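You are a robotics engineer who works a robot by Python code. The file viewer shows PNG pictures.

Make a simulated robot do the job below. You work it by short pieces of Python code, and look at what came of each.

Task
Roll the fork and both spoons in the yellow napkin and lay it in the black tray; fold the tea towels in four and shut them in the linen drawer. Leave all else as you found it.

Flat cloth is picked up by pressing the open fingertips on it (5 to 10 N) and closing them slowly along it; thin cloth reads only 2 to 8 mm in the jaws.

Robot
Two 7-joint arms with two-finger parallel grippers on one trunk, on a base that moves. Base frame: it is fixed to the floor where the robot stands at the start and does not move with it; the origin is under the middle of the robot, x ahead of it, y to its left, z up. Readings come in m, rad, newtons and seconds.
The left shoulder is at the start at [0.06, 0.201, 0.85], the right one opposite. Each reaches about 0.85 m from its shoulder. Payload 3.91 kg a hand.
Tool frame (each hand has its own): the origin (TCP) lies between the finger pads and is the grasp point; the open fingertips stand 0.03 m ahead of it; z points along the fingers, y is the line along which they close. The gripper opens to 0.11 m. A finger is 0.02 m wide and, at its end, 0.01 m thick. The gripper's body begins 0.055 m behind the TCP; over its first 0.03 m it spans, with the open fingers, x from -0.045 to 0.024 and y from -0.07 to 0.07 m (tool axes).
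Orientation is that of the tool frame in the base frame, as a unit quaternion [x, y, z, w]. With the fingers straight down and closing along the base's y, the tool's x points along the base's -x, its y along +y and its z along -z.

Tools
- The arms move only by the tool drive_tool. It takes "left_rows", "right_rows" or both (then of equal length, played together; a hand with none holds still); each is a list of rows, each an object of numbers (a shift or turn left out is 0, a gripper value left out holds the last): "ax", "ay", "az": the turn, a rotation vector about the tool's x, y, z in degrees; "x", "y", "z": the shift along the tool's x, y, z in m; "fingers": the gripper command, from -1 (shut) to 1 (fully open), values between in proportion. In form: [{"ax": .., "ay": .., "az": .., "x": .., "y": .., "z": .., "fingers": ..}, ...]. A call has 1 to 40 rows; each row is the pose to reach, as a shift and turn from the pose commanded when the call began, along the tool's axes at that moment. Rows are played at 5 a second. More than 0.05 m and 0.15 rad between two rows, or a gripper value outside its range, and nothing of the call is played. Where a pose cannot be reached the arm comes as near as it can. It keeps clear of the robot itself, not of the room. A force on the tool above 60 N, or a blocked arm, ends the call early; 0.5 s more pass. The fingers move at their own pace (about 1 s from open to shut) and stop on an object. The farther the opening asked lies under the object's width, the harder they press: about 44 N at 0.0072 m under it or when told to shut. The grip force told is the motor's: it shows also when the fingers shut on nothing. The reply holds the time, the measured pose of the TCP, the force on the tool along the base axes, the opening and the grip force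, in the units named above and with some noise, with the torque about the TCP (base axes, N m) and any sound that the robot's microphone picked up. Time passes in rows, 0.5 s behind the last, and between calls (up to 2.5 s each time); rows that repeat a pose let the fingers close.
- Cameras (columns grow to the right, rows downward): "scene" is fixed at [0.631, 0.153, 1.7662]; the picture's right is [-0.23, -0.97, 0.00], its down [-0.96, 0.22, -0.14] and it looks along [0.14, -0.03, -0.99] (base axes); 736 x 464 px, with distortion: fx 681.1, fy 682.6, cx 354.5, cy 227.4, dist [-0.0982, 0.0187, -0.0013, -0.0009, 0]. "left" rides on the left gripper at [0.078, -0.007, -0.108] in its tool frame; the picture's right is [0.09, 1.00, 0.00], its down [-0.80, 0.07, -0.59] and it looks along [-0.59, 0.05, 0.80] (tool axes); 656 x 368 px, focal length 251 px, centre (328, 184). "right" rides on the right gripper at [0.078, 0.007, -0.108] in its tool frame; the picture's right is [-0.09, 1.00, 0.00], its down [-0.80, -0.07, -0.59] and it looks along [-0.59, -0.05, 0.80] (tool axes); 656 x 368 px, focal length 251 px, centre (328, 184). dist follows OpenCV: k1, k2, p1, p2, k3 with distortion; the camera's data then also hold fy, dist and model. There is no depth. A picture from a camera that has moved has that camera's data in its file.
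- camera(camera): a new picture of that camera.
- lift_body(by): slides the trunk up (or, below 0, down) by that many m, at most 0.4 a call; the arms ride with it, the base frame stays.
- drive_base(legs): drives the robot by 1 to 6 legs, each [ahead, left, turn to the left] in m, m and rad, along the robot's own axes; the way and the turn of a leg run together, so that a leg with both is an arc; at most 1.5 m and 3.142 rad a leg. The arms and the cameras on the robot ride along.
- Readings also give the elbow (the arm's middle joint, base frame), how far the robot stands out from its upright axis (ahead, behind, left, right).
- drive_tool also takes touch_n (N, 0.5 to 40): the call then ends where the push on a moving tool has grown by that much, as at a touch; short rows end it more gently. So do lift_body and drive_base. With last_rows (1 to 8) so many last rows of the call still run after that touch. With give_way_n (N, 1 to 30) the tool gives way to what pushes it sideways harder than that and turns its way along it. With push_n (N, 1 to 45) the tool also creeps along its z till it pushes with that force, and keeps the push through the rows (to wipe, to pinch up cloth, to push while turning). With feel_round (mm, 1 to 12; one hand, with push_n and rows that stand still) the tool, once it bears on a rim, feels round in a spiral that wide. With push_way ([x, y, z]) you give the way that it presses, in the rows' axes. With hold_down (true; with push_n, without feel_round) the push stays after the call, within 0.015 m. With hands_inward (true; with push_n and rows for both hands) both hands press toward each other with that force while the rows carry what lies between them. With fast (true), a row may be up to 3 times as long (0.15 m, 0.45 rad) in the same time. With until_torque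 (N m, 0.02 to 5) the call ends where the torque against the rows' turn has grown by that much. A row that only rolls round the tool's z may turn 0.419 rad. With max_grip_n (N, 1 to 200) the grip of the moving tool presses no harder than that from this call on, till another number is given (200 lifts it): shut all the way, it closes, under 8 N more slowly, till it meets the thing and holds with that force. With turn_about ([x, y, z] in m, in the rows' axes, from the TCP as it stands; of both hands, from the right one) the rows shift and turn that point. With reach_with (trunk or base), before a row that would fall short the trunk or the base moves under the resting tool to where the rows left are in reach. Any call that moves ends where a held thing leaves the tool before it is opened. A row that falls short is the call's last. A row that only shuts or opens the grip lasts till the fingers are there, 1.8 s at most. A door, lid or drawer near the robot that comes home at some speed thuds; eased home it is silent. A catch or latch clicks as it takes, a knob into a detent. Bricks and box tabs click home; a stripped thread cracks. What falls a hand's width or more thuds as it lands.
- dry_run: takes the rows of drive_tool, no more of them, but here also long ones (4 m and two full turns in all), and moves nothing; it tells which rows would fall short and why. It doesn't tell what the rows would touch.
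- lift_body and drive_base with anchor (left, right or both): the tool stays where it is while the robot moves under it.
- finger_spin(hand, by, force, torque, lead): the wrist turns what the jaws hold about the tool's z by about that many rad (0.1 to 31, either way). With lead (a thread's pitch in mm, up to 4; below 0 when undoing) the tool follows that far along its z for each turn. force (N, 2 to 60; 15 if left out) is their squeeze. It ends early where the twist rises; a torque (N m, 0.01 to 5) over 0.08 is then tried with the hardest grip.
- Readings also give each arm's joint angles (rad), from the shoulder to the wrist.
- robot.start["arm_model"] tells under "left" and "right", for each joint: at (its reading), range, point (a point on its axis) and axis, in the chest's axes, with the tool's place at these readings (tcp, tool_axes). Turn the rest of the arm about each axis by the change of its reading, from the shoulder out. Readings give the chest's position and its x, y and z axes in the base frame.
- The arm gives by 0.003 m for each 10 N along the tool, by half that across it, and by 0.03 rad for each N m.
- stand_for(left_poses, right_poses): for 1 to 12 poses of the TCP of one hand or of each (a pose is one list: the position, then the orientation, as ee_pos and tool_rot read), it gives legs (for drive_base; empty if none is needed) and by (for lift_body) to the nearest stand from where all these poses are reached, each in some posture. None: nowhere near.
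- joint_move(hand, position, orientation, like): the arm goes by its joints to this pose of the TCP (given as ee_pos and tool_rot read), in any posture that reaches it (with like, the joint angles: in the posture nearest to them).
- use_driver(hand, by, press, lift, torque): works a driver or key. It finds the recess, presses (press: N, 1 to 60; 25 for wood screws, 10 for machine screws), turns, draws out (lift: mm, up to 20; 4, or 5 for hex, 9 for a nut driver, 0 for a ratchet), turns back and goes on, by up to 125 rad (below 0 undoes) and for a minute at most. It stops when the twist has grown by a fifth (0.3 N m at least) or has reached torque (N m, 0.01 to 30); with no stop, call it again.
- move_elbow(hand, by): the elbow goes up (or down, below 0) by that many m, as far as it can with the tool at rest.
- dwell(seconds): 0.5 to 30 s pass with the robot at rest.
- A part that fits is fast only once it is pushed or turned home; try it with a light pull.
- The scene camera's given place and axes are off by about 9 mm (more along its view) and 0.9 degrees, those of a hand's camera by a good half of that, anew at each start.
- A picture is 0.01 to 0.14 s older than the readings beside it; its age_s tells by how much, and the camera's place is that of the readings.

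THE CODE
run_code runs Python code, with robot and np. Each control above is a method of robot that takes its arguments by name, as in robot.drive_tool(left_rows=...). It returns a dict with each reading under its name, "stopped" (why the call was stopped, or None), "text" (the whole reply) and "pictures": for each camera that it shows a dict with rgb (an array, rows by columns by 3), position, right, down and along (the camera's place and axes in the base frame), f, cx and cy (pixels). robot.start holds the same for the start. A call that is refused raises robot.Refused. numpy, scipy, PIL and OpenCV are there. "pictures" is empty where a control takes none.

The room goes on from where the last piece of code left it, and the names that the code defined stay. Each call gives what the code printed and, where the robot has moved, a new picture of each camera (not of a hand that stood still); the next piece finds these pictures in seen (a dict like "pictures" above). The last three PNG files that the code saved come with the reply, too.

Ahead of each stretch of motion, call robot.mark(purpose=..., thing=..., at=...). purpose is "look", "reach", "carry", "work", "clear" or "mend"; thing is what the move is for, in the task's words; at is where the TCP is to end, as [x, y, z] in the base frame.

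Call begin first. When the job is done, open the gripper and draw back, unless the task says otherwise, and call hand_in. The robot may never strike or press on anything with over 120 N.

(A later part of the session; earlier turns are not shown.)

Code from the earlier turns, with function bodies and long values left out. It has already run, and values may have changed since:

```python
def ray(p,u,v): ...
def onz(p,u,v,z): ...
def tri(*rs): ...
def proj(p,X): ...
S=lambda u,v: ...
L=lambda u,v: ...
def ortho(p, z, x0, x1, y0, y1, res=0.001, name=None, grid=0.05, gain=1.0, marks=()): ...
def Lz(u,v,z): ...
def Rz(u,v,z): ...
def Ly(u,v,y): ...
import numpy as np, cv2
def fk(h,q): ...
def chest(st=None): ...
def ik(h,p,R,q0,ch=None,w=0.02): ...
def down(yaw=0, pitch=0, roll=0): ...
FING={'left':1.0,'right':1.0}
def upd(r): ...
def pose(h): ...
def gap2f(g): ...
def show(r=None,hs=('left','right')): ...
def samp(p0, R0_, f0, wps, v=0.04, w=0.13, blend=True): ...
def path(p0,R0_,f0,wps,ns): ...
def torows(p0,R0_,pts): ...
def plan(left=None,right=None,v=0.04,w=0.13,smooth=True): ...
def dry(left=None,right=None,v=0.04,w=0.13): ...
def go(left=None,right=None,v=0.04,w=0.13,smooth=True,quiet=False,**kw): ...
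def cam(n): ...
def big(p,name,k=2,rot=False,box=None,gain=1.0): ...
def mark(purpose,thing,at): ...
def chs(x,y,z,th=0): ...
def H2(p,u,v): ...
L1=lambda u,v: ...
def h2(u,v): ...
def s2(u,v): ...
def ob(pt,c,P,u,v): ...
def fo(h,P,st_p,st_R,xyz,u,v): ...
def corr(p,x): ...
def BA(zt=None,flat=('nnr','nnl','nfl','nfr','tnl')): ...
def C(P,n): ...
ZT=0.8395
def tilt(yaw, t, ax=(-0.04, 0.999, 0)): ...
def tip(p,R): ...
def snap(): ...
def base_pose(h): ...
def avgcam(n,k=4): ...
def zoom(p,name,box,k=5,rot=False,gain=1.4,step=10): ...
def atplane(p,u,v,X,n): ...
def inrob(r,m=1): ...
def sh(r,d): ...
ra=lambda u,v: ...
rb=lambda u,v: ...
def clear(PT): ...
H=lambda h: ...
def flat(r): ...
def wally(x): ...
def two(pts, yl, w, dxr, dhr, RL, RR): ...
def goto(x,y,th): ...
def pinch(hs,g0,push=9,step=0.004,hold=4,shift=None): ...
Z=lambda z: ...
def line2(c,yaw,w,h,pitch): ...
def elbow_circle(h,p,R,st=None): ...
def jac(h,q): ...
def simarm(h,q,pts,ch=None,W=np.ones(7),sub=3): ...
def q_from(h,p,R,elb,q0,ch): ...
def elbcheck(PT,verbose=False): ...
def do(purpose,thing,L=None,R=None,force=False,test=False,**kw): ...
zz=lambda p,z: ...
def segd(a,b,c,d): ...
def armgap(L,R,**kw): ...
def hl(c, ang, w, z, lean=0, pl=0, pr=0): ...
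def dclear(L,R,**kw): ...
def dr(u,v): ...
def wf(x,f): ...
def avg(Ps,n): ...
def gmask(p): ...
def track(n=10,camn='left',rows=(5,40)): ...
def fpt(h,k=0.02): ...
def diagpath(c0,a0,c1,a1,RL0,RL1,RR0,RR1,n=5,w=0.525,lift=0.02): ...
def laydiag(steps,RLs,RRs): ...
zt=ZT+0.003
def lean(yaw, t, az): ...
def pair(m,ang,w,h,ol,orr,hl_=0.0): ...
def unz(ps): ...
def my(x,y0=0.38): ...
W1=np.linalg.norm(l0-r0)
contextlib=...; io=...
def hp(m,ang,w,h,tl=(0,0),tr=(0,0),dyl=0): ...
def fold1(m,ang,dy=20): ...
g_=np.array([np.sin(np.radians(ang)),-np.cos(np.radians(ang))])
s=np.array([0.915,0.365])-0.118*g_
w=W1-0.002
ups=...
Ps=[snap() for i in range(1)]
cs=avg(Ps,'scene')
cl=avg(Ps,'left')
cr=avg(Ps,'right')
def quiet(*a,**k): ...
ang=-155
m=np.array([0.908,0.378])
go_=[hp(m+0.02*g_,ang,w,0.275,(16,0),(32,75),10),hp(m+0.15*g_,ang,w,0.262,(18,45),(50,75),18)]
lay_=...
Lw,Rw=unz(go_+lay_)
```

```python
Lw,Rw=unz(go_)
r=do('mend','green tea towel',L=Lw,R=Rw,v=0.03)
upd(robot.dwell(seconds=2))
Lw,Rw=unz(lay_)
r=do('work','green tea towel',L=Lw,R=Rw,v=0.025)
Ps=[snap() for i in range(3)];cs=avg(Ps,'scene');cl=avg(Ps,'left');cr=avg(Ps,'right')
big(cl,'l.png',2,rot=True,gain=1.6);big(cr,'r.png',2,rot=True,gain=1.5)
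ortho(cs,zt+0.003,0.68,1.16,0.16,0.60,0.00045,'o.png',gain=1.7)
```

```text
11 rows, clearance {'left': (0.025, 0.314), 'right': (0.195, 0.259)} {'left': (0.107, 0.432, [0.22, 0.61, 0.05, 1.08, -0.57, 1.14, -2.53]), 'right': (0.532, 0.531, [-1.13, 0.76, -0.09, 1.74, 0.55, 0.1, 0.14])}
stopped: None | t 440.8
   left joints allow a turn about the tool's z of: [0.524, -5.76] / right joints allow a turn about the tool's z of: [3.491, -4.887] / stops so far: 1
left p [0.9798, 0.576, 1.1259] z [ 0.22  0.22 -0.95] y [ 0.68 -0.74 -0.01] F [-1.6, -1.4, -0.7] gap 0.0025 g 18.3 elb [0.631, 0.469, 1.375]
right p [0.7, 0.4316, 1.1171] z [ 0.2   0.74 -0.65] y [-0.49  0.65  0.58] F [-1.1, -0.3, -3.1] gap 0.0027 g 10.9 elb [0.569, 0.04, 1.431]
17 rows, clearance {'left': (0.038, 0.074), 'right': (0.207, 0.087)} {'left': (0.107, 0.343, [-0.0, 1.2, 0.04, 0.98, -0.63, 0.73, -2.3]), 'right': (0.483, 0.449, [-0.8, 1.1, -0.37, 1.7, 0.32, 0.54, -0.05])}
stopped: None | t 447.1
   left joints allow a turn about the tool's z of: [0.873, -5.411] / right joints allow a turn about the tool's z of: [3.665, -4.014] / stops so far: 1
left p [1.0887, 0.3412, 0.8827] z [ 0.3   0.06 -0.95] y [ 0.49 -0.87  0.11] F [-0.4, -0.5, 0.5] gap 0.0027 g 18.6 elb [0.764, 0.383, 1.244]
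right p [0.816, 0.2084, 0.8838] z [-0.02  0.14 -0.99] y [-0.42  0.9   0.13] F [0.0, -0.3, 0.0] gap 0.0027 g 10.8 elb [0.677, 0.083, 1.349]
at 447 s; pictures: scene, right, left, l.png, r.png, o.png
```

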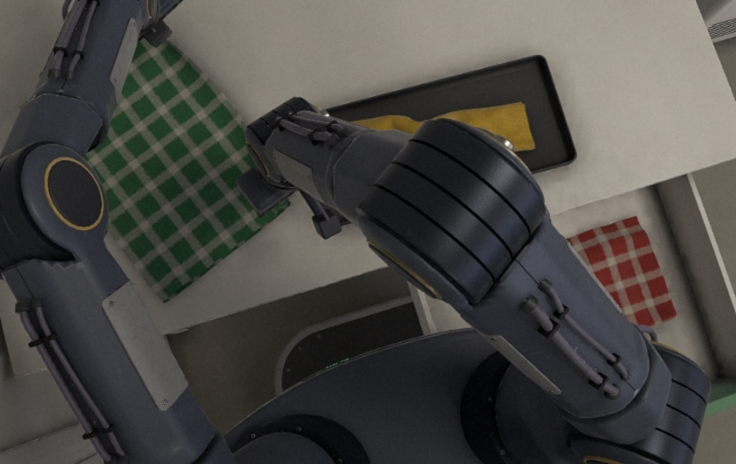

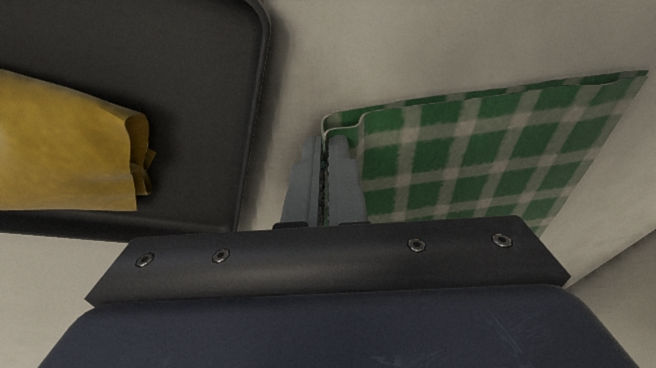

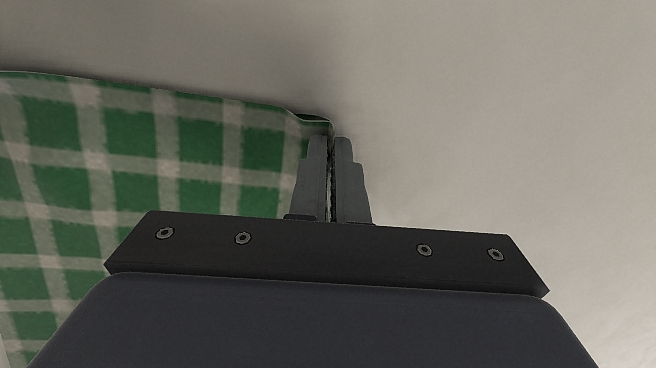

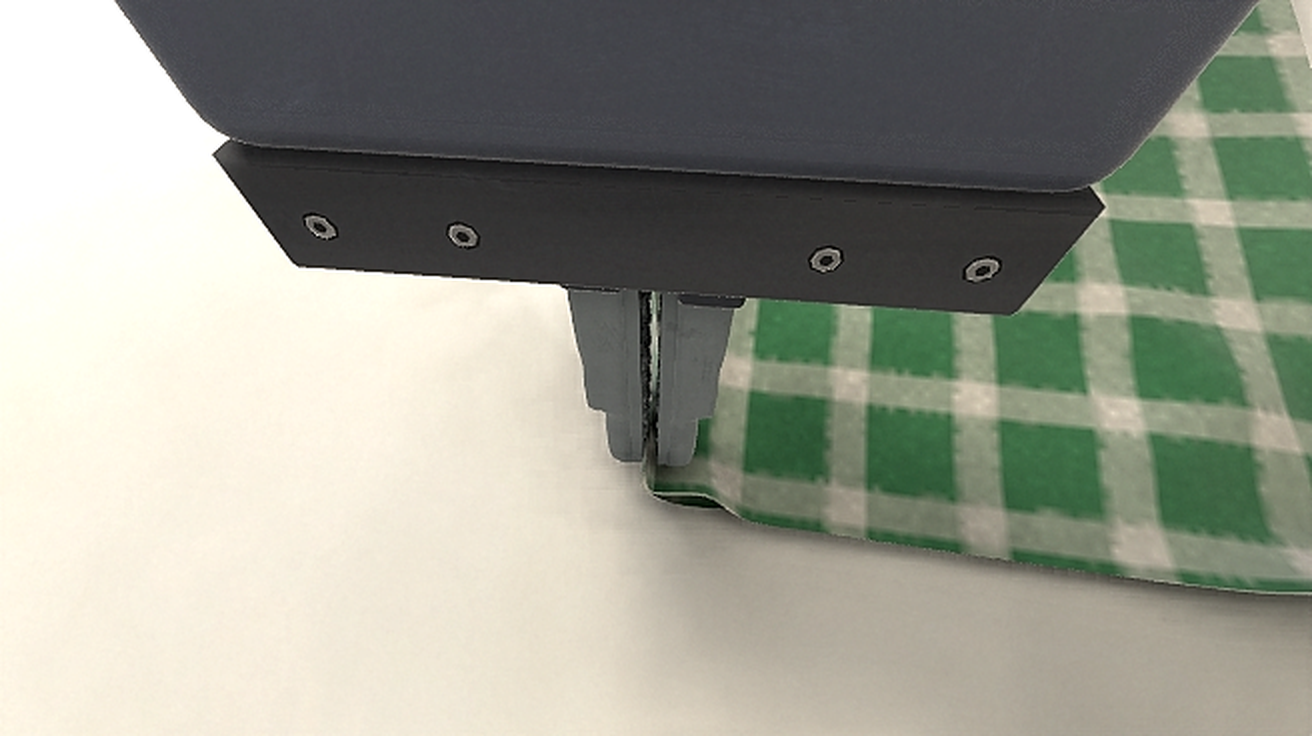

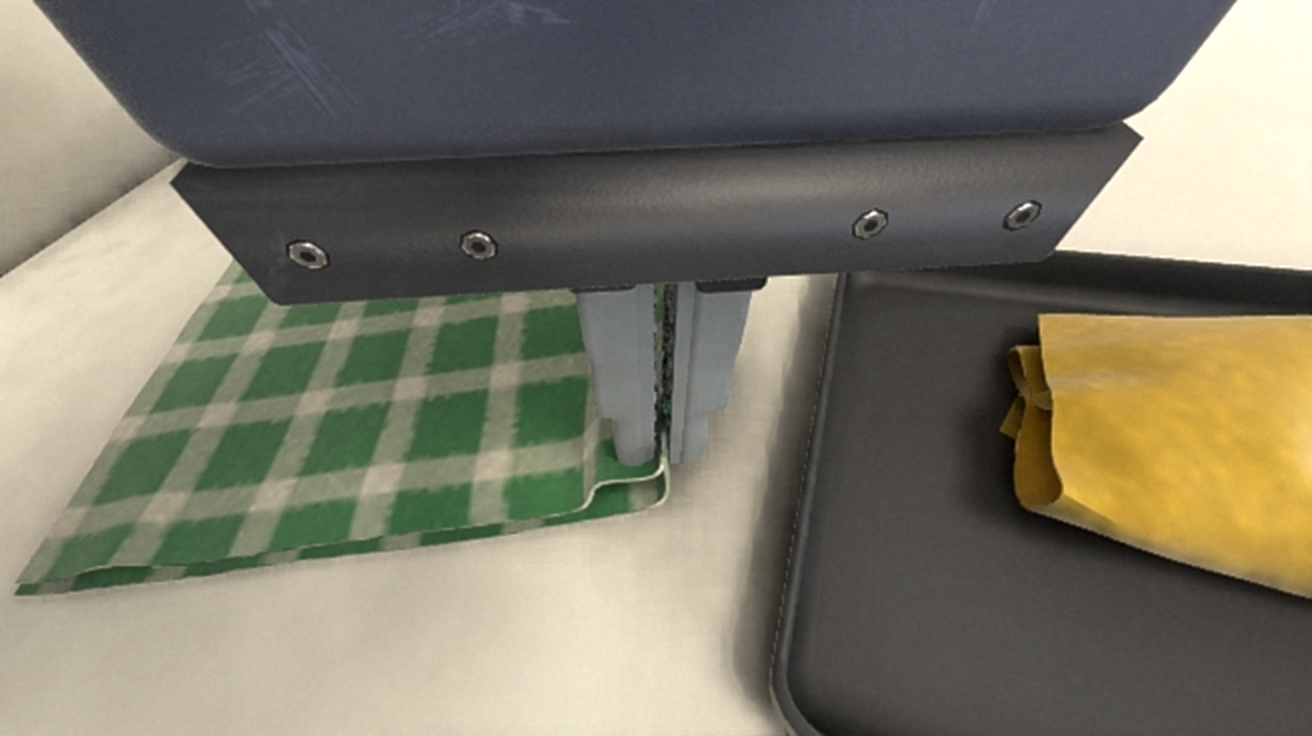

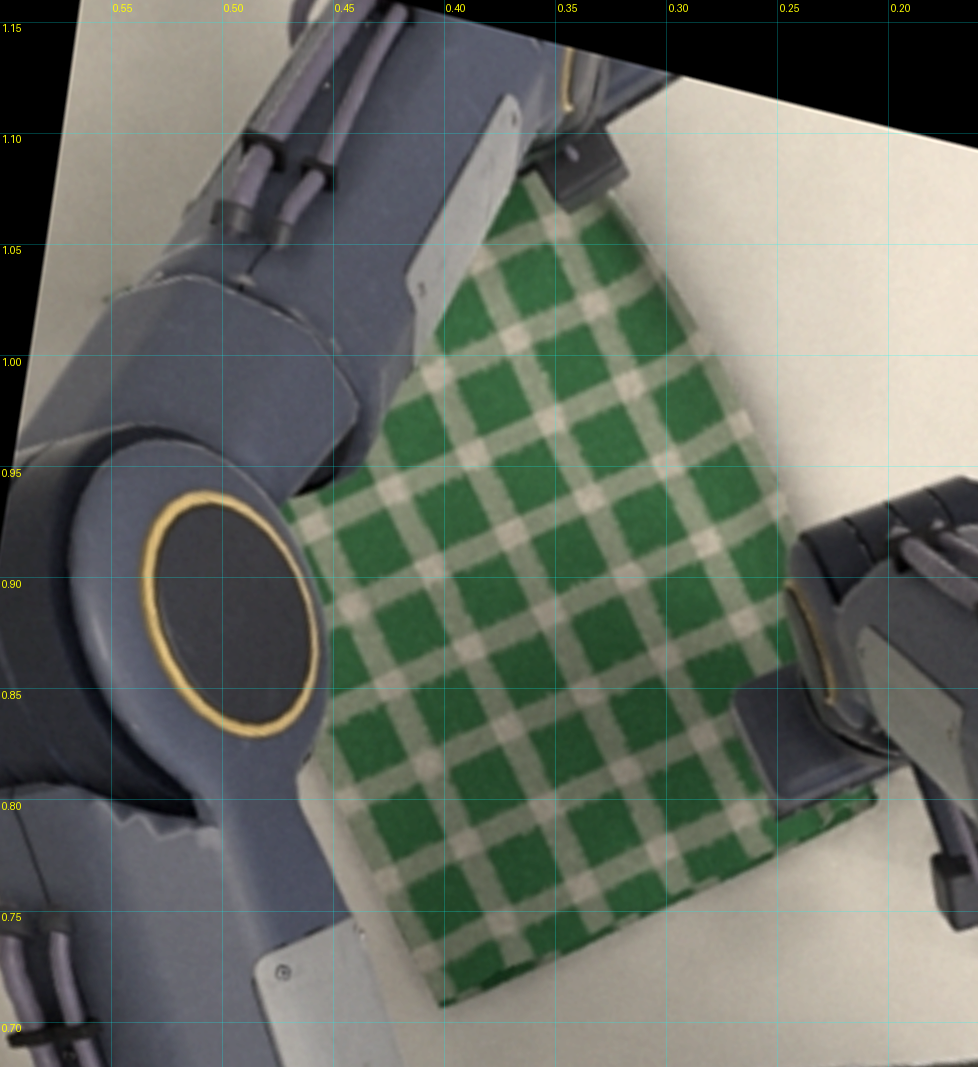

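```python
pl,Rl=pose('left');pr,Rr=pose('right');g3=np.r_[g_,0];g=gap2f(0.05)
RL2=down(-65,5);RR2=down(115,5)
Lw=[(pl,Rl,gap2f(0.026),2),(pl-g3*0.008+Z(0.04),Rl,gap2f(0.035)),([1.0,0.41,0.945],lean(-108,10,0),g),(tip([0.870,0.454,ZT+0.05],RL2),RL2,g)]
Rw=[(pr,Rr,gap2f(0.026),2),(pr-g3*0.008+Z(0.04),Rr,gap2f(0.035)),([0.875,0.225,0.945],lean(68,6,100),g),(tip([0.949,0.284,ZT+0.05],RR2),RR2,g)]
print(armgap(Lw,Rw));quiet('reach','green tea towel',L=Lw,R=Rw)
```

```text
[0.205 0.205 0.204 0.204 0.202 0.203 0.204 0.206 0.21  0.214 0.208 0.197
 0.19  0.187 0.188 0.193 0.203]
17 rows: every row is in reach {'left': (0.085, 0.073), 'right': (0.31, 0.087)} {'left': (0.124, 0.342, [0.14, 0.69, -0.18, 1.68, -0.21, 0.68, -1.33]), 'right': (0.494, 0.361, [-0.57, 1.34, -0.08, 0.88, -0.15, 1.09, -1.31])}
at 447 s; pictures: scene
```

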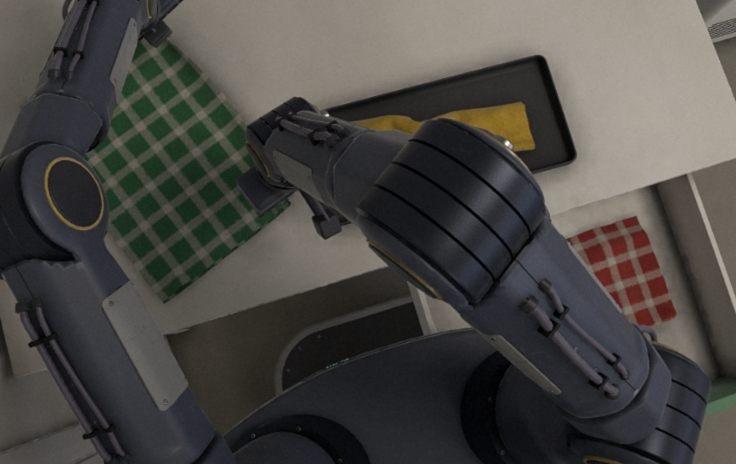

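```python
r=do('reach','green tea towel',L=Lw,R=Rw)
Ps=[snap() for i in range(3)];cs=avg(Ps,'scene');cl=avg(Ps,'left');cr=avg(Ps,'right')
big(cr,'r.png',2,rot=True,gain=1.5)
ortho(cl,zt+0.003,0.68,1.16,0.28,0.60,0.0005,'o.png',gain=1.9,marks=[(0.870,0.454)]);ortho(cr,zt+0.004,0.68,1.16,0.16,0.48,0.0005,'o2.png',gain=1.6,marks=[(0.949,0.284)])
```

```text
17 rows, clearance {'left': (0.085, 0.073), 'right': (0.31, 0.087)} {'left': (0.124, 0.342, [0.14, 0.69, -0.18, 1.68, -0.21, 0.68, -1.33]), 'right': (0.494, 0.361, [-0.57, 1.34, -0.08, 0.88, -0.15, 1.09, -1.31])}
stopped: None | t 451.3
   left joints allow a turn about the tool's z of: [2.269, -5.236] / right joints allow a turn about the tool's z of: [4.712, -1.92] / stops so far: 1
left p [0.8696, 0.4576, 0.9196] z [ 0.04 -0.07 -1.  ] y [0.91 0.42 0.  ] F [0.0, -0.4, -0.6] gap 0.0508 g 0.1 elb [0.659, 0.449, 1.364]
right p [0.9501, 0.2817, 0.92] z [-0.04  0.08 -1.  ] y [-0.91 -0.42 -0.  ] F [0.1, -0.3, -0.3] gap 0.0508 g 0.1 elb [0.749, 0.074, 1.264]
at 451 s; pictures: scene, right, left, r.png, o.png, o2.png
```

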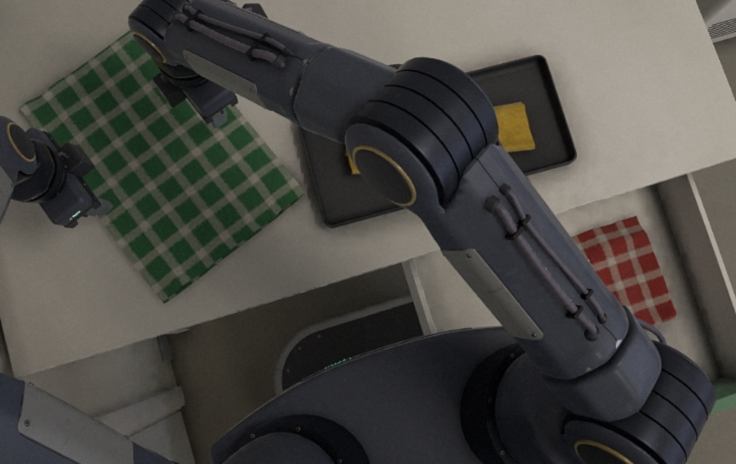

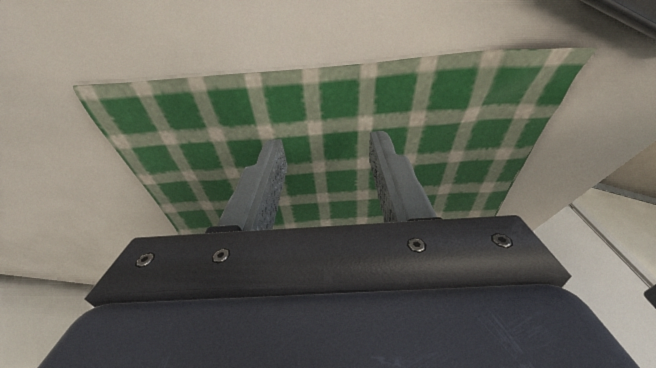

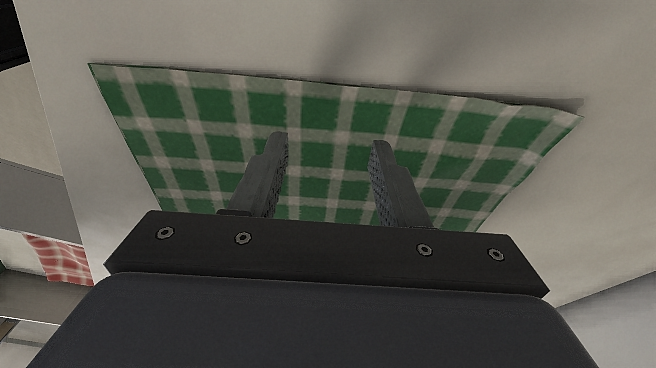

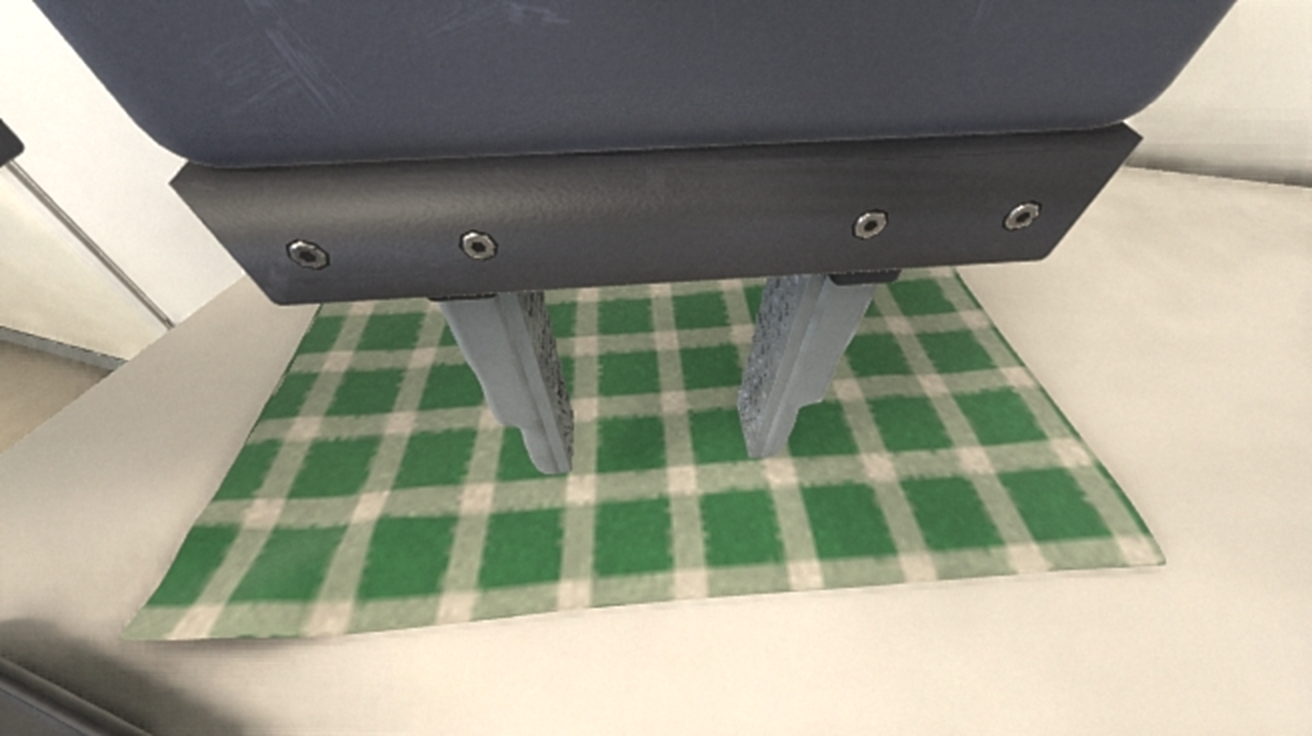

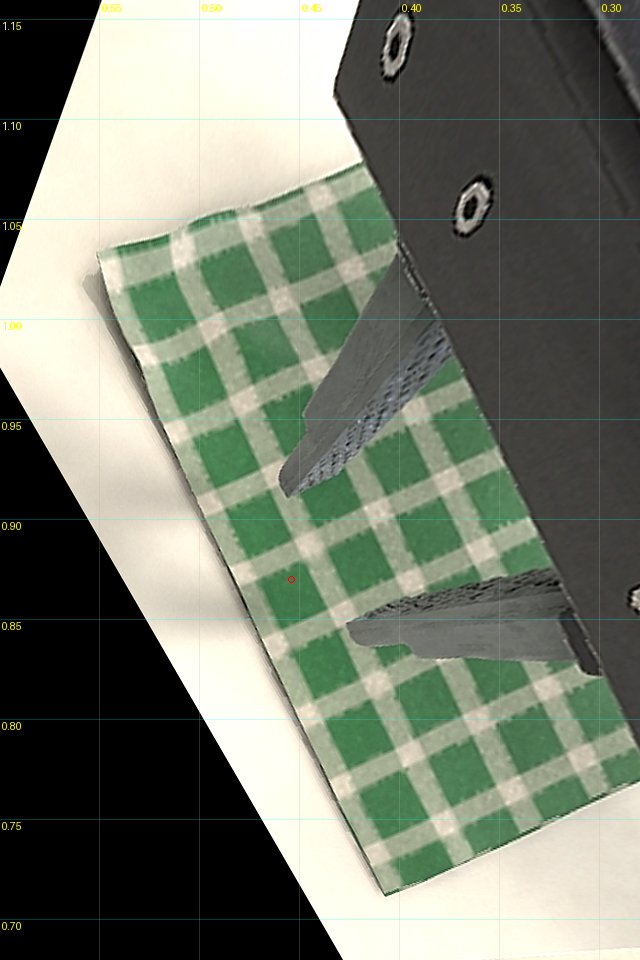

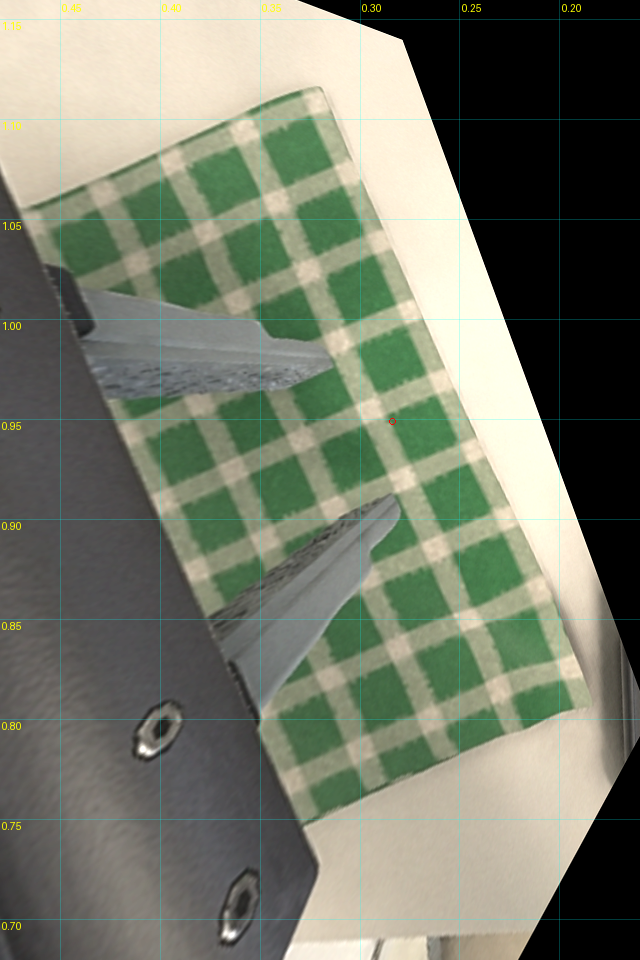

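```python
RL2=down(-66,4);RR2=down(114,4)
Lw=[(tip([0.875,0.464,ZT+0.025],RL2),RL2,g),(tip([0.875,0.464,ZT+0.008],RL2),RL2,g)]
Rw=[(tip([0.952,0.273,ZT+0.025],RR2),RR2,g),(tip([0.952,0.273,ZT+0.008],RR2),RR2,g)]
r=do('reach','green tea towel',L=Lw,R=Rw,v=0.025)
if r:
    mark('work','green tea towel',pose('left')[0])
    pinch(['left','right'],0.05)
    P=snap();big(P['left'],'l.png',2,rot=True,gain=1.5);big(P['right'],'r.png',2,rot=True,gain=1.4)
```

```text
3 rows, clearance {'left': (0.076, 0.089), 'right': (0.315, 0.089)} {'left': (0.122, 0.435, [0.17, 0.81, -0.2, 1.63, -0.21, 0.61, -1.37]), 'right': (0.504, 0.341, [-0.54, 1.4, -0.09, 0.89, -0.17, 1.02, -1.3])}
stopped: None | t 452.3
   left joints allow a turn about the tool's z of: [2.094, -5.236] / right joints allow a turn about the tool's z of: [4.712, -1.92] / stops so far: 1
left p [0.874, 0.466, 0.8771] z [ 0.03 -0.07 -1.  ] y [ 0.92  0.4  -0.  ] F [0.0, -0.7, -0.5] gap 0.0508 g 0.2 elb [0.683, 0.456, 1.336]
right p [0.9527, 0.2705, 0.8773] z [-0.03  0.07 -1.  ] y [-0.91 -0.41 -0.  ] F [0.1, -0.4, -0.2] gap 0.0508 g 0.0 elb [0.756, 0.077, 1.244]
stopped: None | t 461.0
   left joints allow a turn about the tool's z of: [2.094, -5.236] / right joints allow a turn about the tool's z of: [4.712, -1.92] / stops so far: 1
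left p [0.8748, 0.4646, 0.873] z [ 0.03 -0.06 -1.  ] y [0.92 0.4  0.  ] F [-0.7, -1.2, 9.0] gap 0.0027 g 10.5 elb [0.686, 0.457, 1.332]
right p [0.9538, 0.2719, 0.8722] z [-0.02  0.07 -1.  ] y [-0.92 -0.4  -0.01] F [0.9, -0.2, 9.0] gap 0.0037 g 44.6 elb [0.7569, 0.079, 1.238]
at 461 s; pictures: scene, right, left, l.png, r.png
```

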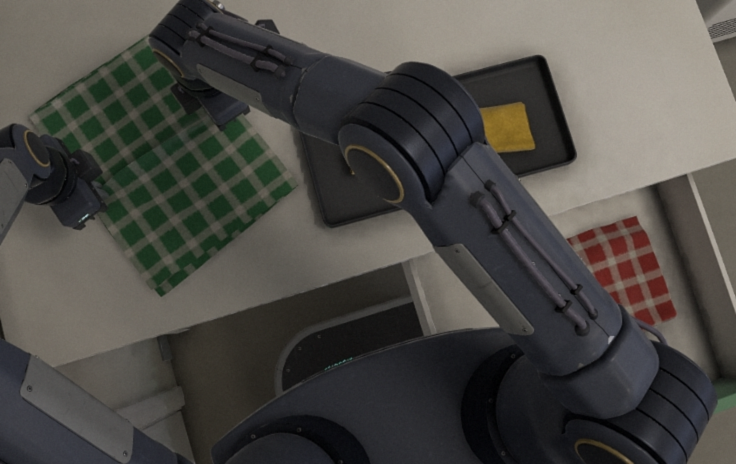

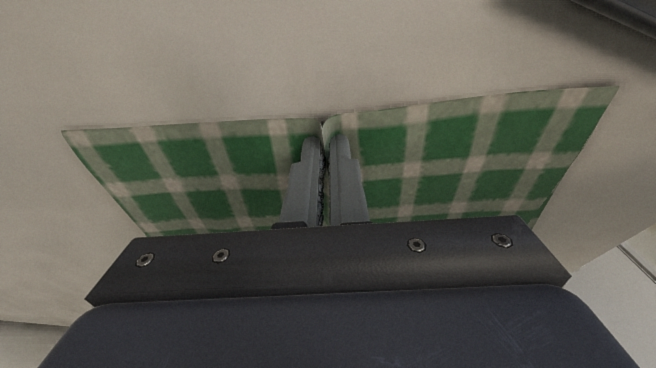

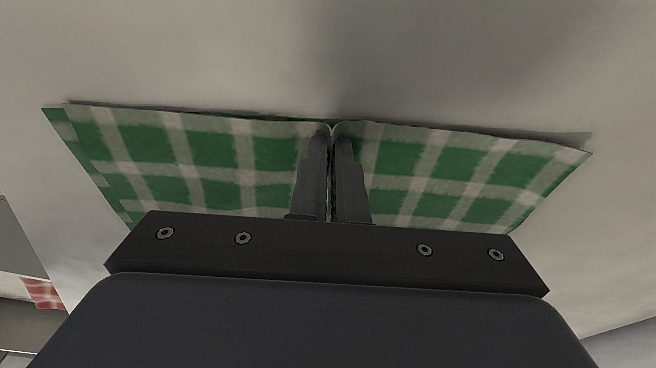

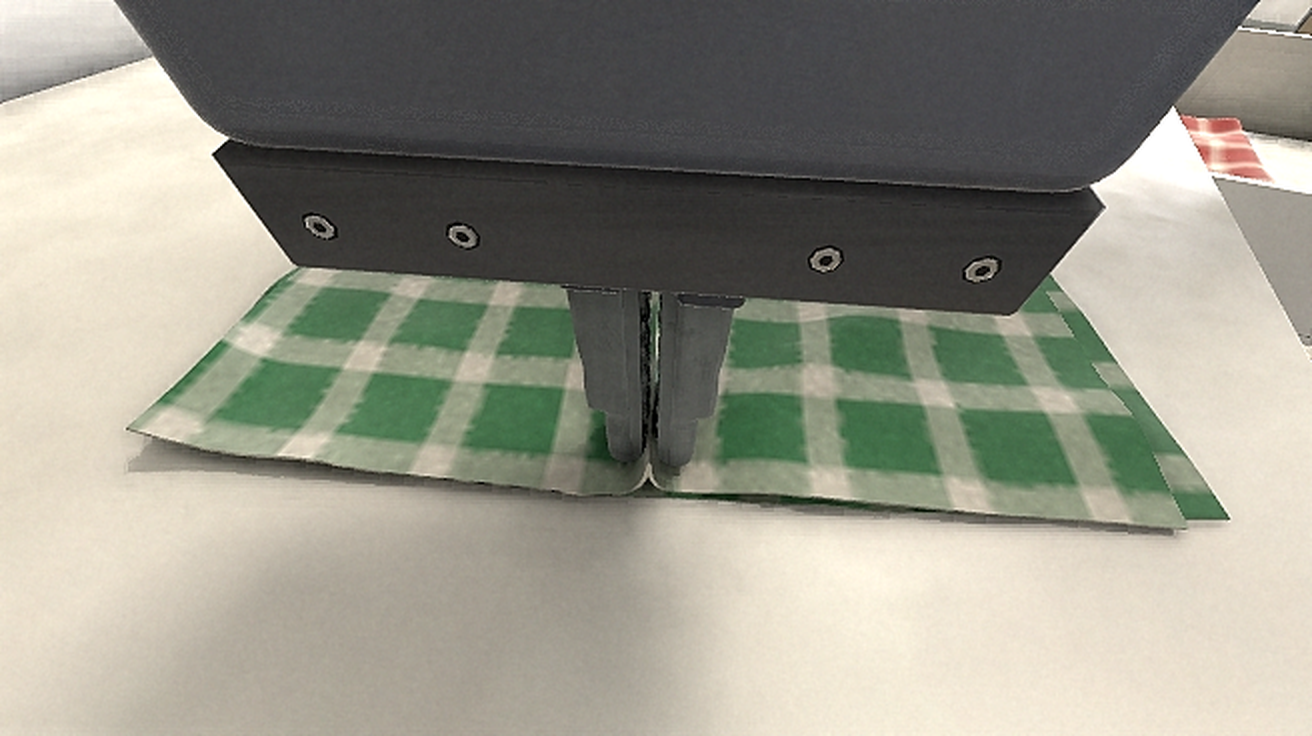

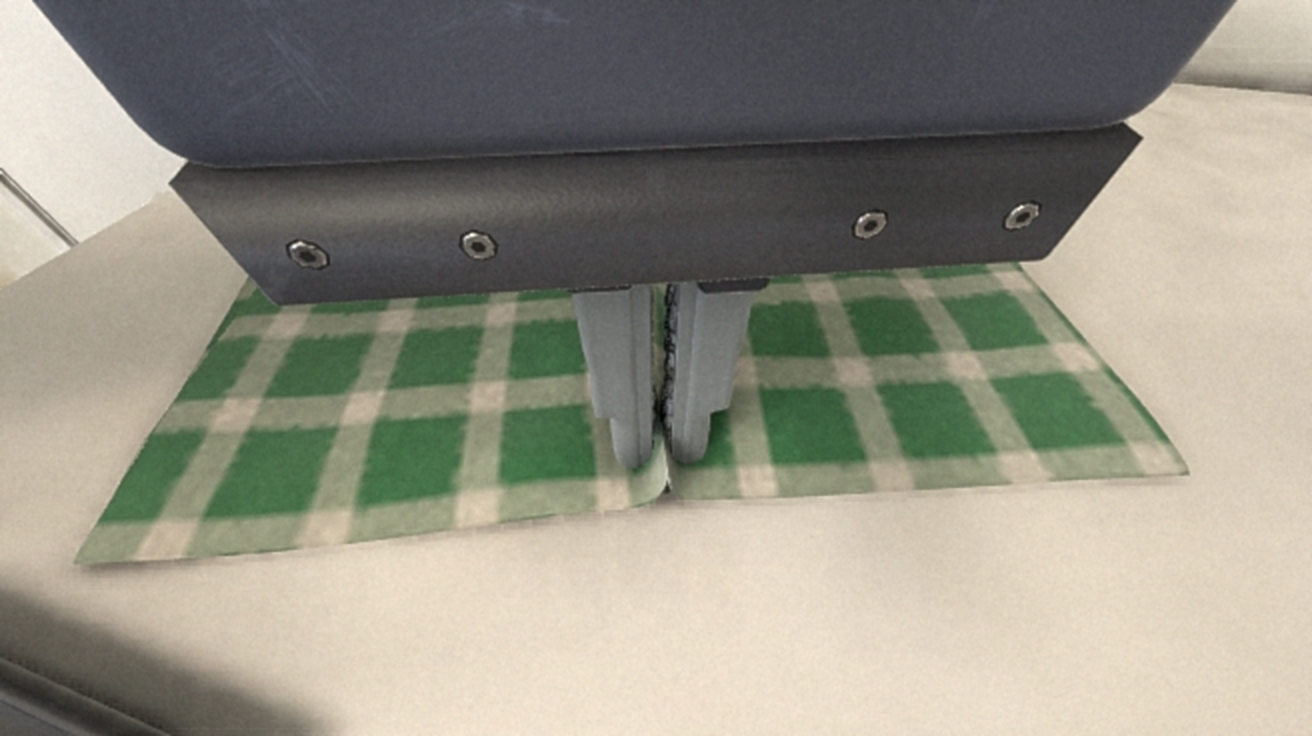

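```python
Ps=[snap() for i in range(5)];cl=avg(Ps,'left')
zoom(cl,'l.png',(260,95,400,150),9,rot=True,gain=2.6)
zoom(cl,'l2.png',(420,110,610,190),7,rot=True,gain=2.0)
ortho(avg(Ps,'scene'),zt+0.003,0.68,1.16,0.16,0.60,0.00045,'o.png',gain=1.7)
```

```text
at 461 s; pictures: l.png, l2.png, o.png
```

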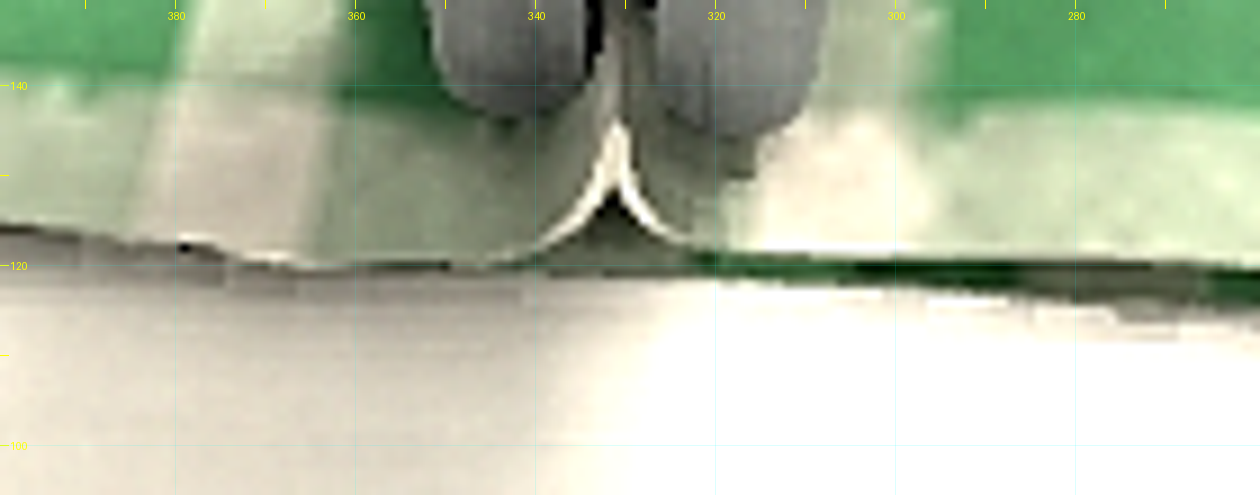

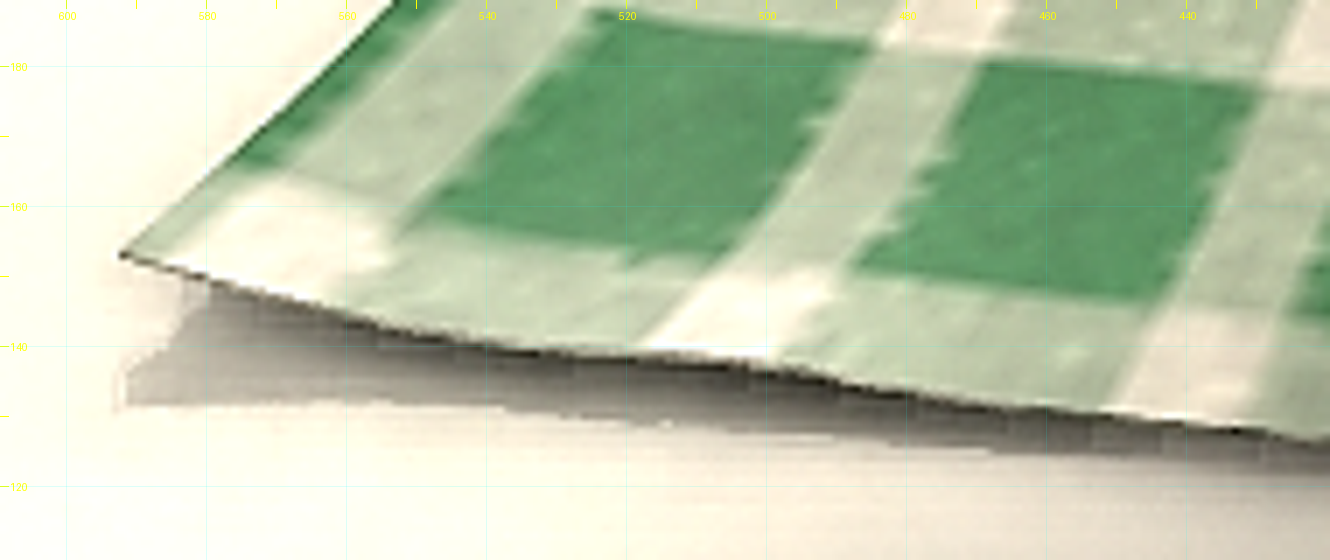

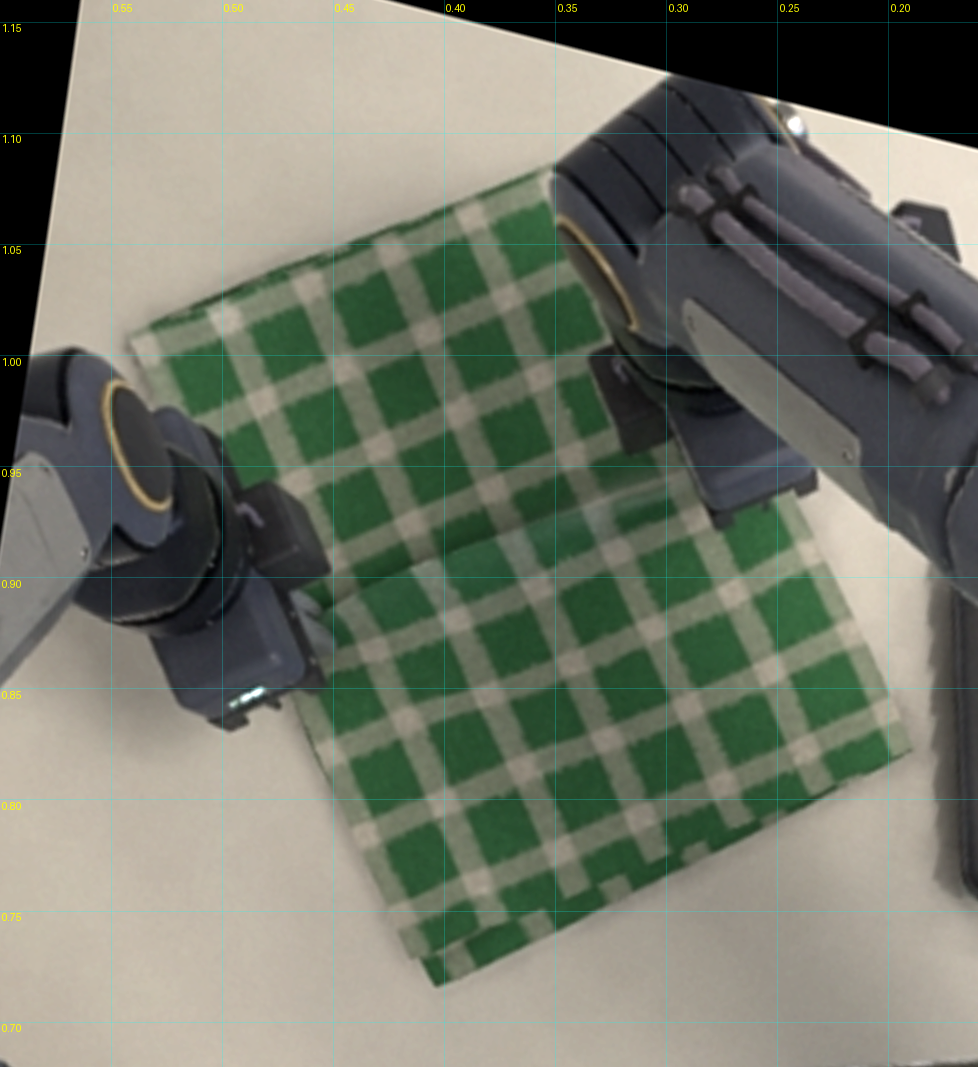

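```python
pl,Rl=pose('left');pr,Rr=pose('right');d2=(fpt('right')-fpt('left'));d2[2]=0;d2/=np.linalg.norm(d2)
mark('mend','green tea towel',pl)
r=upd(robot.drive_tool(left_rows=[dict(fingers=gap2f(x)) for x in (0.02,0.035,0.05)]));FING['left']=gap2f(0.05);show(r,['left'])
RL3=down(-66,0);pl2=np.r_[(fpt('left',0.03)+d2*0.010)[:2],H(0.022)]
r=do('mend','green tea towel',L=[(pl+Z(0.016),Rl,gap2f(0.054)),(pl2,RL3,gap2f(0.058))],R=[(pr+Z(0.02),Rr,-1),(pr+Z(0.065)-d2*0.008,Rr,-1)],v=0.02)
Ps=[snap() for i in range(4)];cl=avg(Ps,'left')
big(cl,'l.png',2,rot=True,gain=1.7);zoom(cl,'l2.png',(250,70,410,150),8,rot=True,gain=2.4)
```

```text
stopped: None | t 467.6
   left joints allow a turn about the tool's z of: [2.094, -5.236] / stops so far: 1
left p [0.8749, 0.4648, 0.8734] z [ 0.04 -0.07 -1.  ] y [0.92 0.4  0.01] F [0.4, -0.6, 2.1] gap 0.0503 g 0.0 elb [0.685, 0.458, 1.333]
5 rows, clearance {'left': (0.077, 0.092), 'right': (0.313, 0.091)} {'left': (0.121, 0.437, [0.06, 0.81, -0.26, 1.63, -0.25, 0.66, -1.26]), 'right': (0.505, 0.342, [-0.58, 1.31, -0.08, 0.89, -0.17, 1.11, -1.28])}
stopped: None | t 469.0
   left joints allow a turn about the tool's z of: [2.269, -5.061] / right joints allow a turn about the tool's z of: [4.712, -1.92] / stops so far: 1
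left p [0.879, 0.4538, 0.8876] z [-0.01  0.   -1.  ] y [ 0.91  0.41 -0.01] F [-0.3, -0.7, -0.6] gap 0.0565 g 0.0 elb [0.69, 0.431, 1.343]
right p [0.9503, 0.2794, 0.9367] z [-0.03  0.06 -1.  ] y [-0.92 -0.4  -0.  ] F [0.2, -0.2, -0.8] gap 0.0035 g 44.3 elb [0.744, 0.073, 1.273]
at 469 s; pictures: scene, right, left, l.png, l2.png
```

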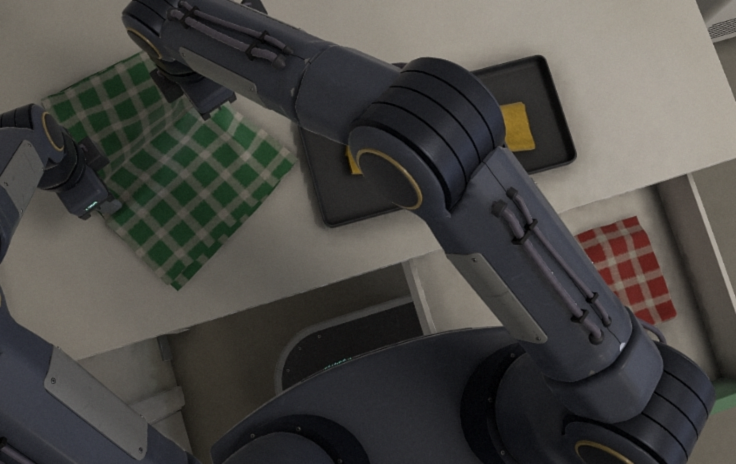

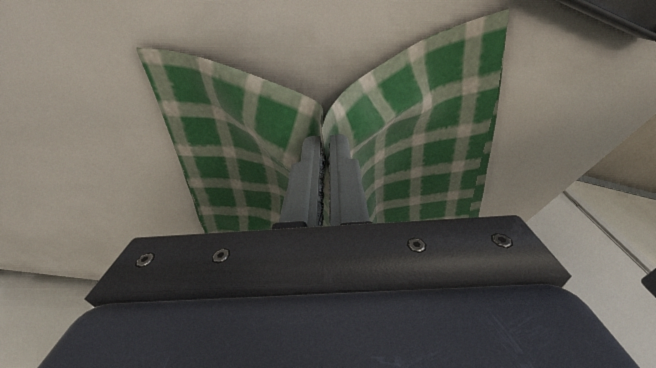

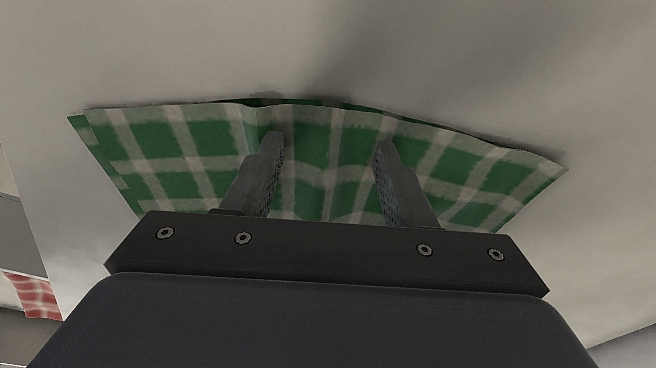

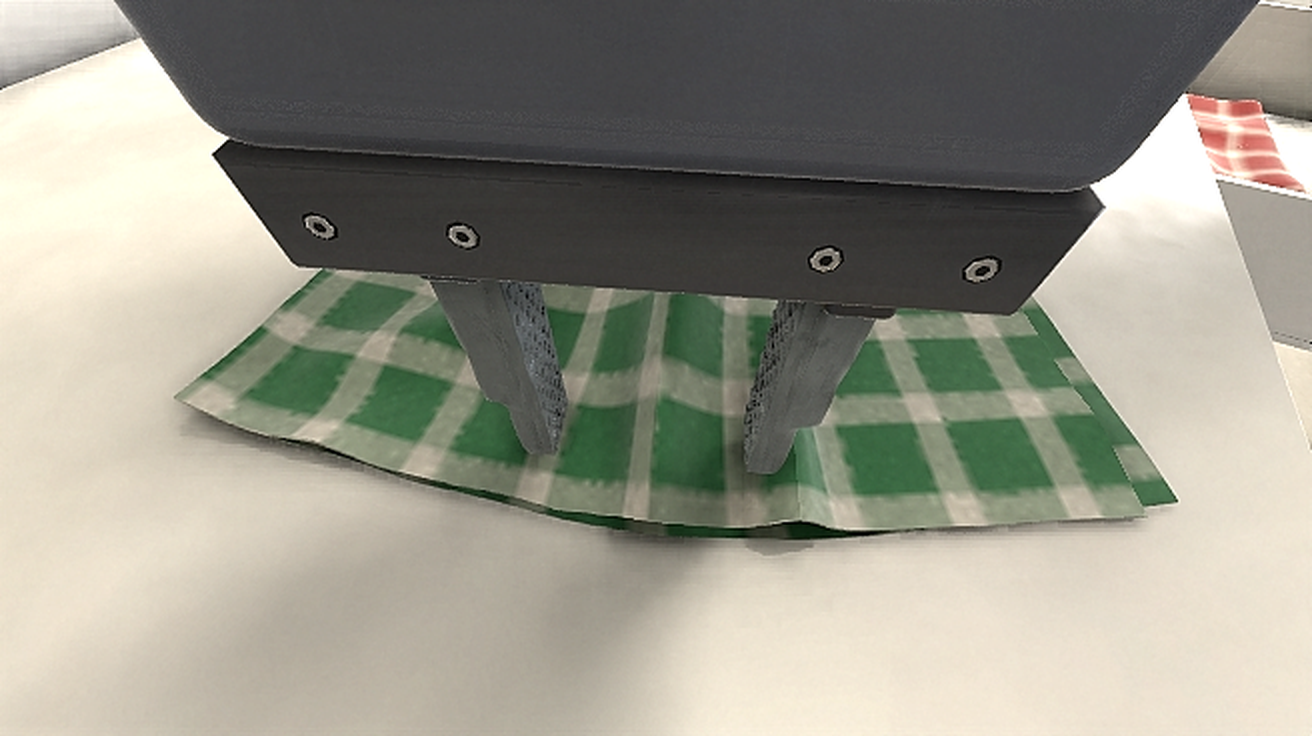

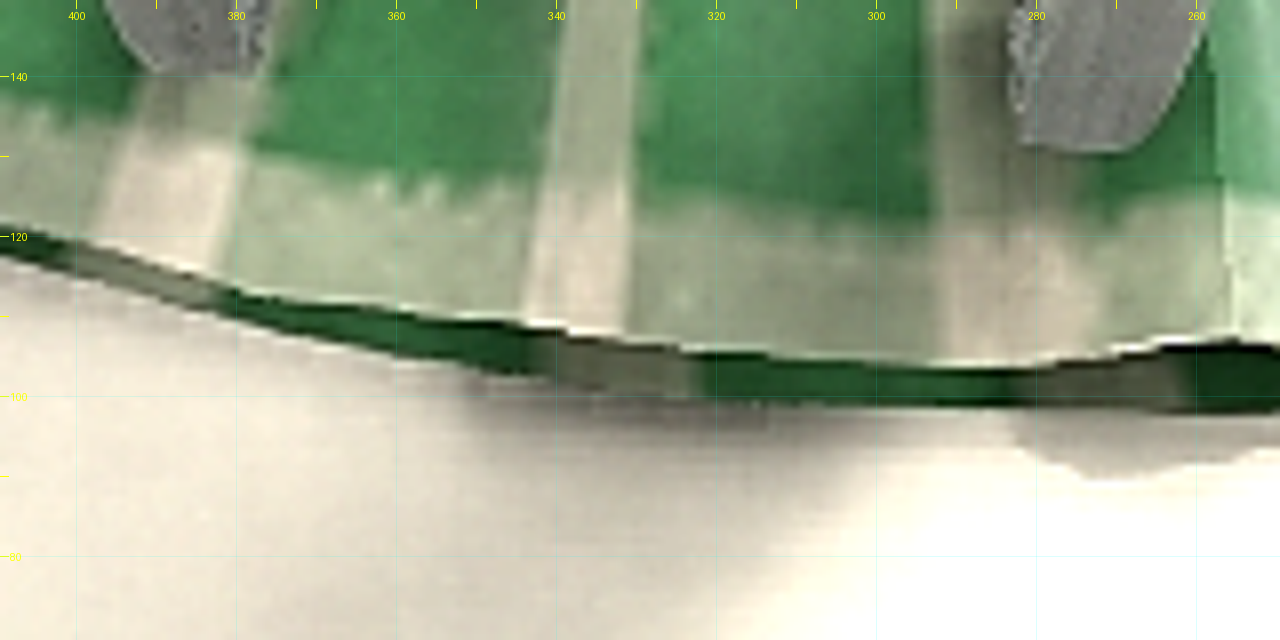

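```python
pl,Rl=pose('left');t=np.r_[(pl-d2*0.003)[:2],H(0.007)]
r=do('mend','green tea towel',L=[(t,RL3,gap2f(0.056))],v=0.015)
pinch(['left'],0.056)
Ps=[snap() for i in range(4)];cl=avg(Ps,'left')
big(cl,'l.png',2,rot=True,gain=1.7);zoom(cl,'l2.png',(260,90,400,150),9,rot=True,gain=2.6)
```

```text
1 rows, clearance {'left': (0.093, 0.09)} {'left': (0.144, 0.435, [0.08, 0.83, -0.26, 1.63, -0.26, 0.62, -1.27])}
stopped: None | t 469.7
   left joints allow a turn about the tool's z of: [2.269, -5.236] / stops so far: 1
left p [0.8785, 0.4569, 0.8767] z [-0. -0. -1.] y [ 0.91  0.41 -0.  ] F [-0.4, -0.7, -0.4] gap 0.0565 g 0.1 elb [0.694, 0.435, 1.336]
stopped: None | t 474.7
   left joints allow a turn about the tool's z of: [2.269, -5.236] / stops so far: 1
left p [0.8786, 0.4564, 0.8731] z [-0.  0. -1.] y [ 0.91  0.41 -0.  ] F [-1.4, -1.0, 7.4] gap 0.0037 g 43.4 elb [0.697, 0.435, 1.333]
at 475 s; pictures: scene, left, l.png, l2.png
```

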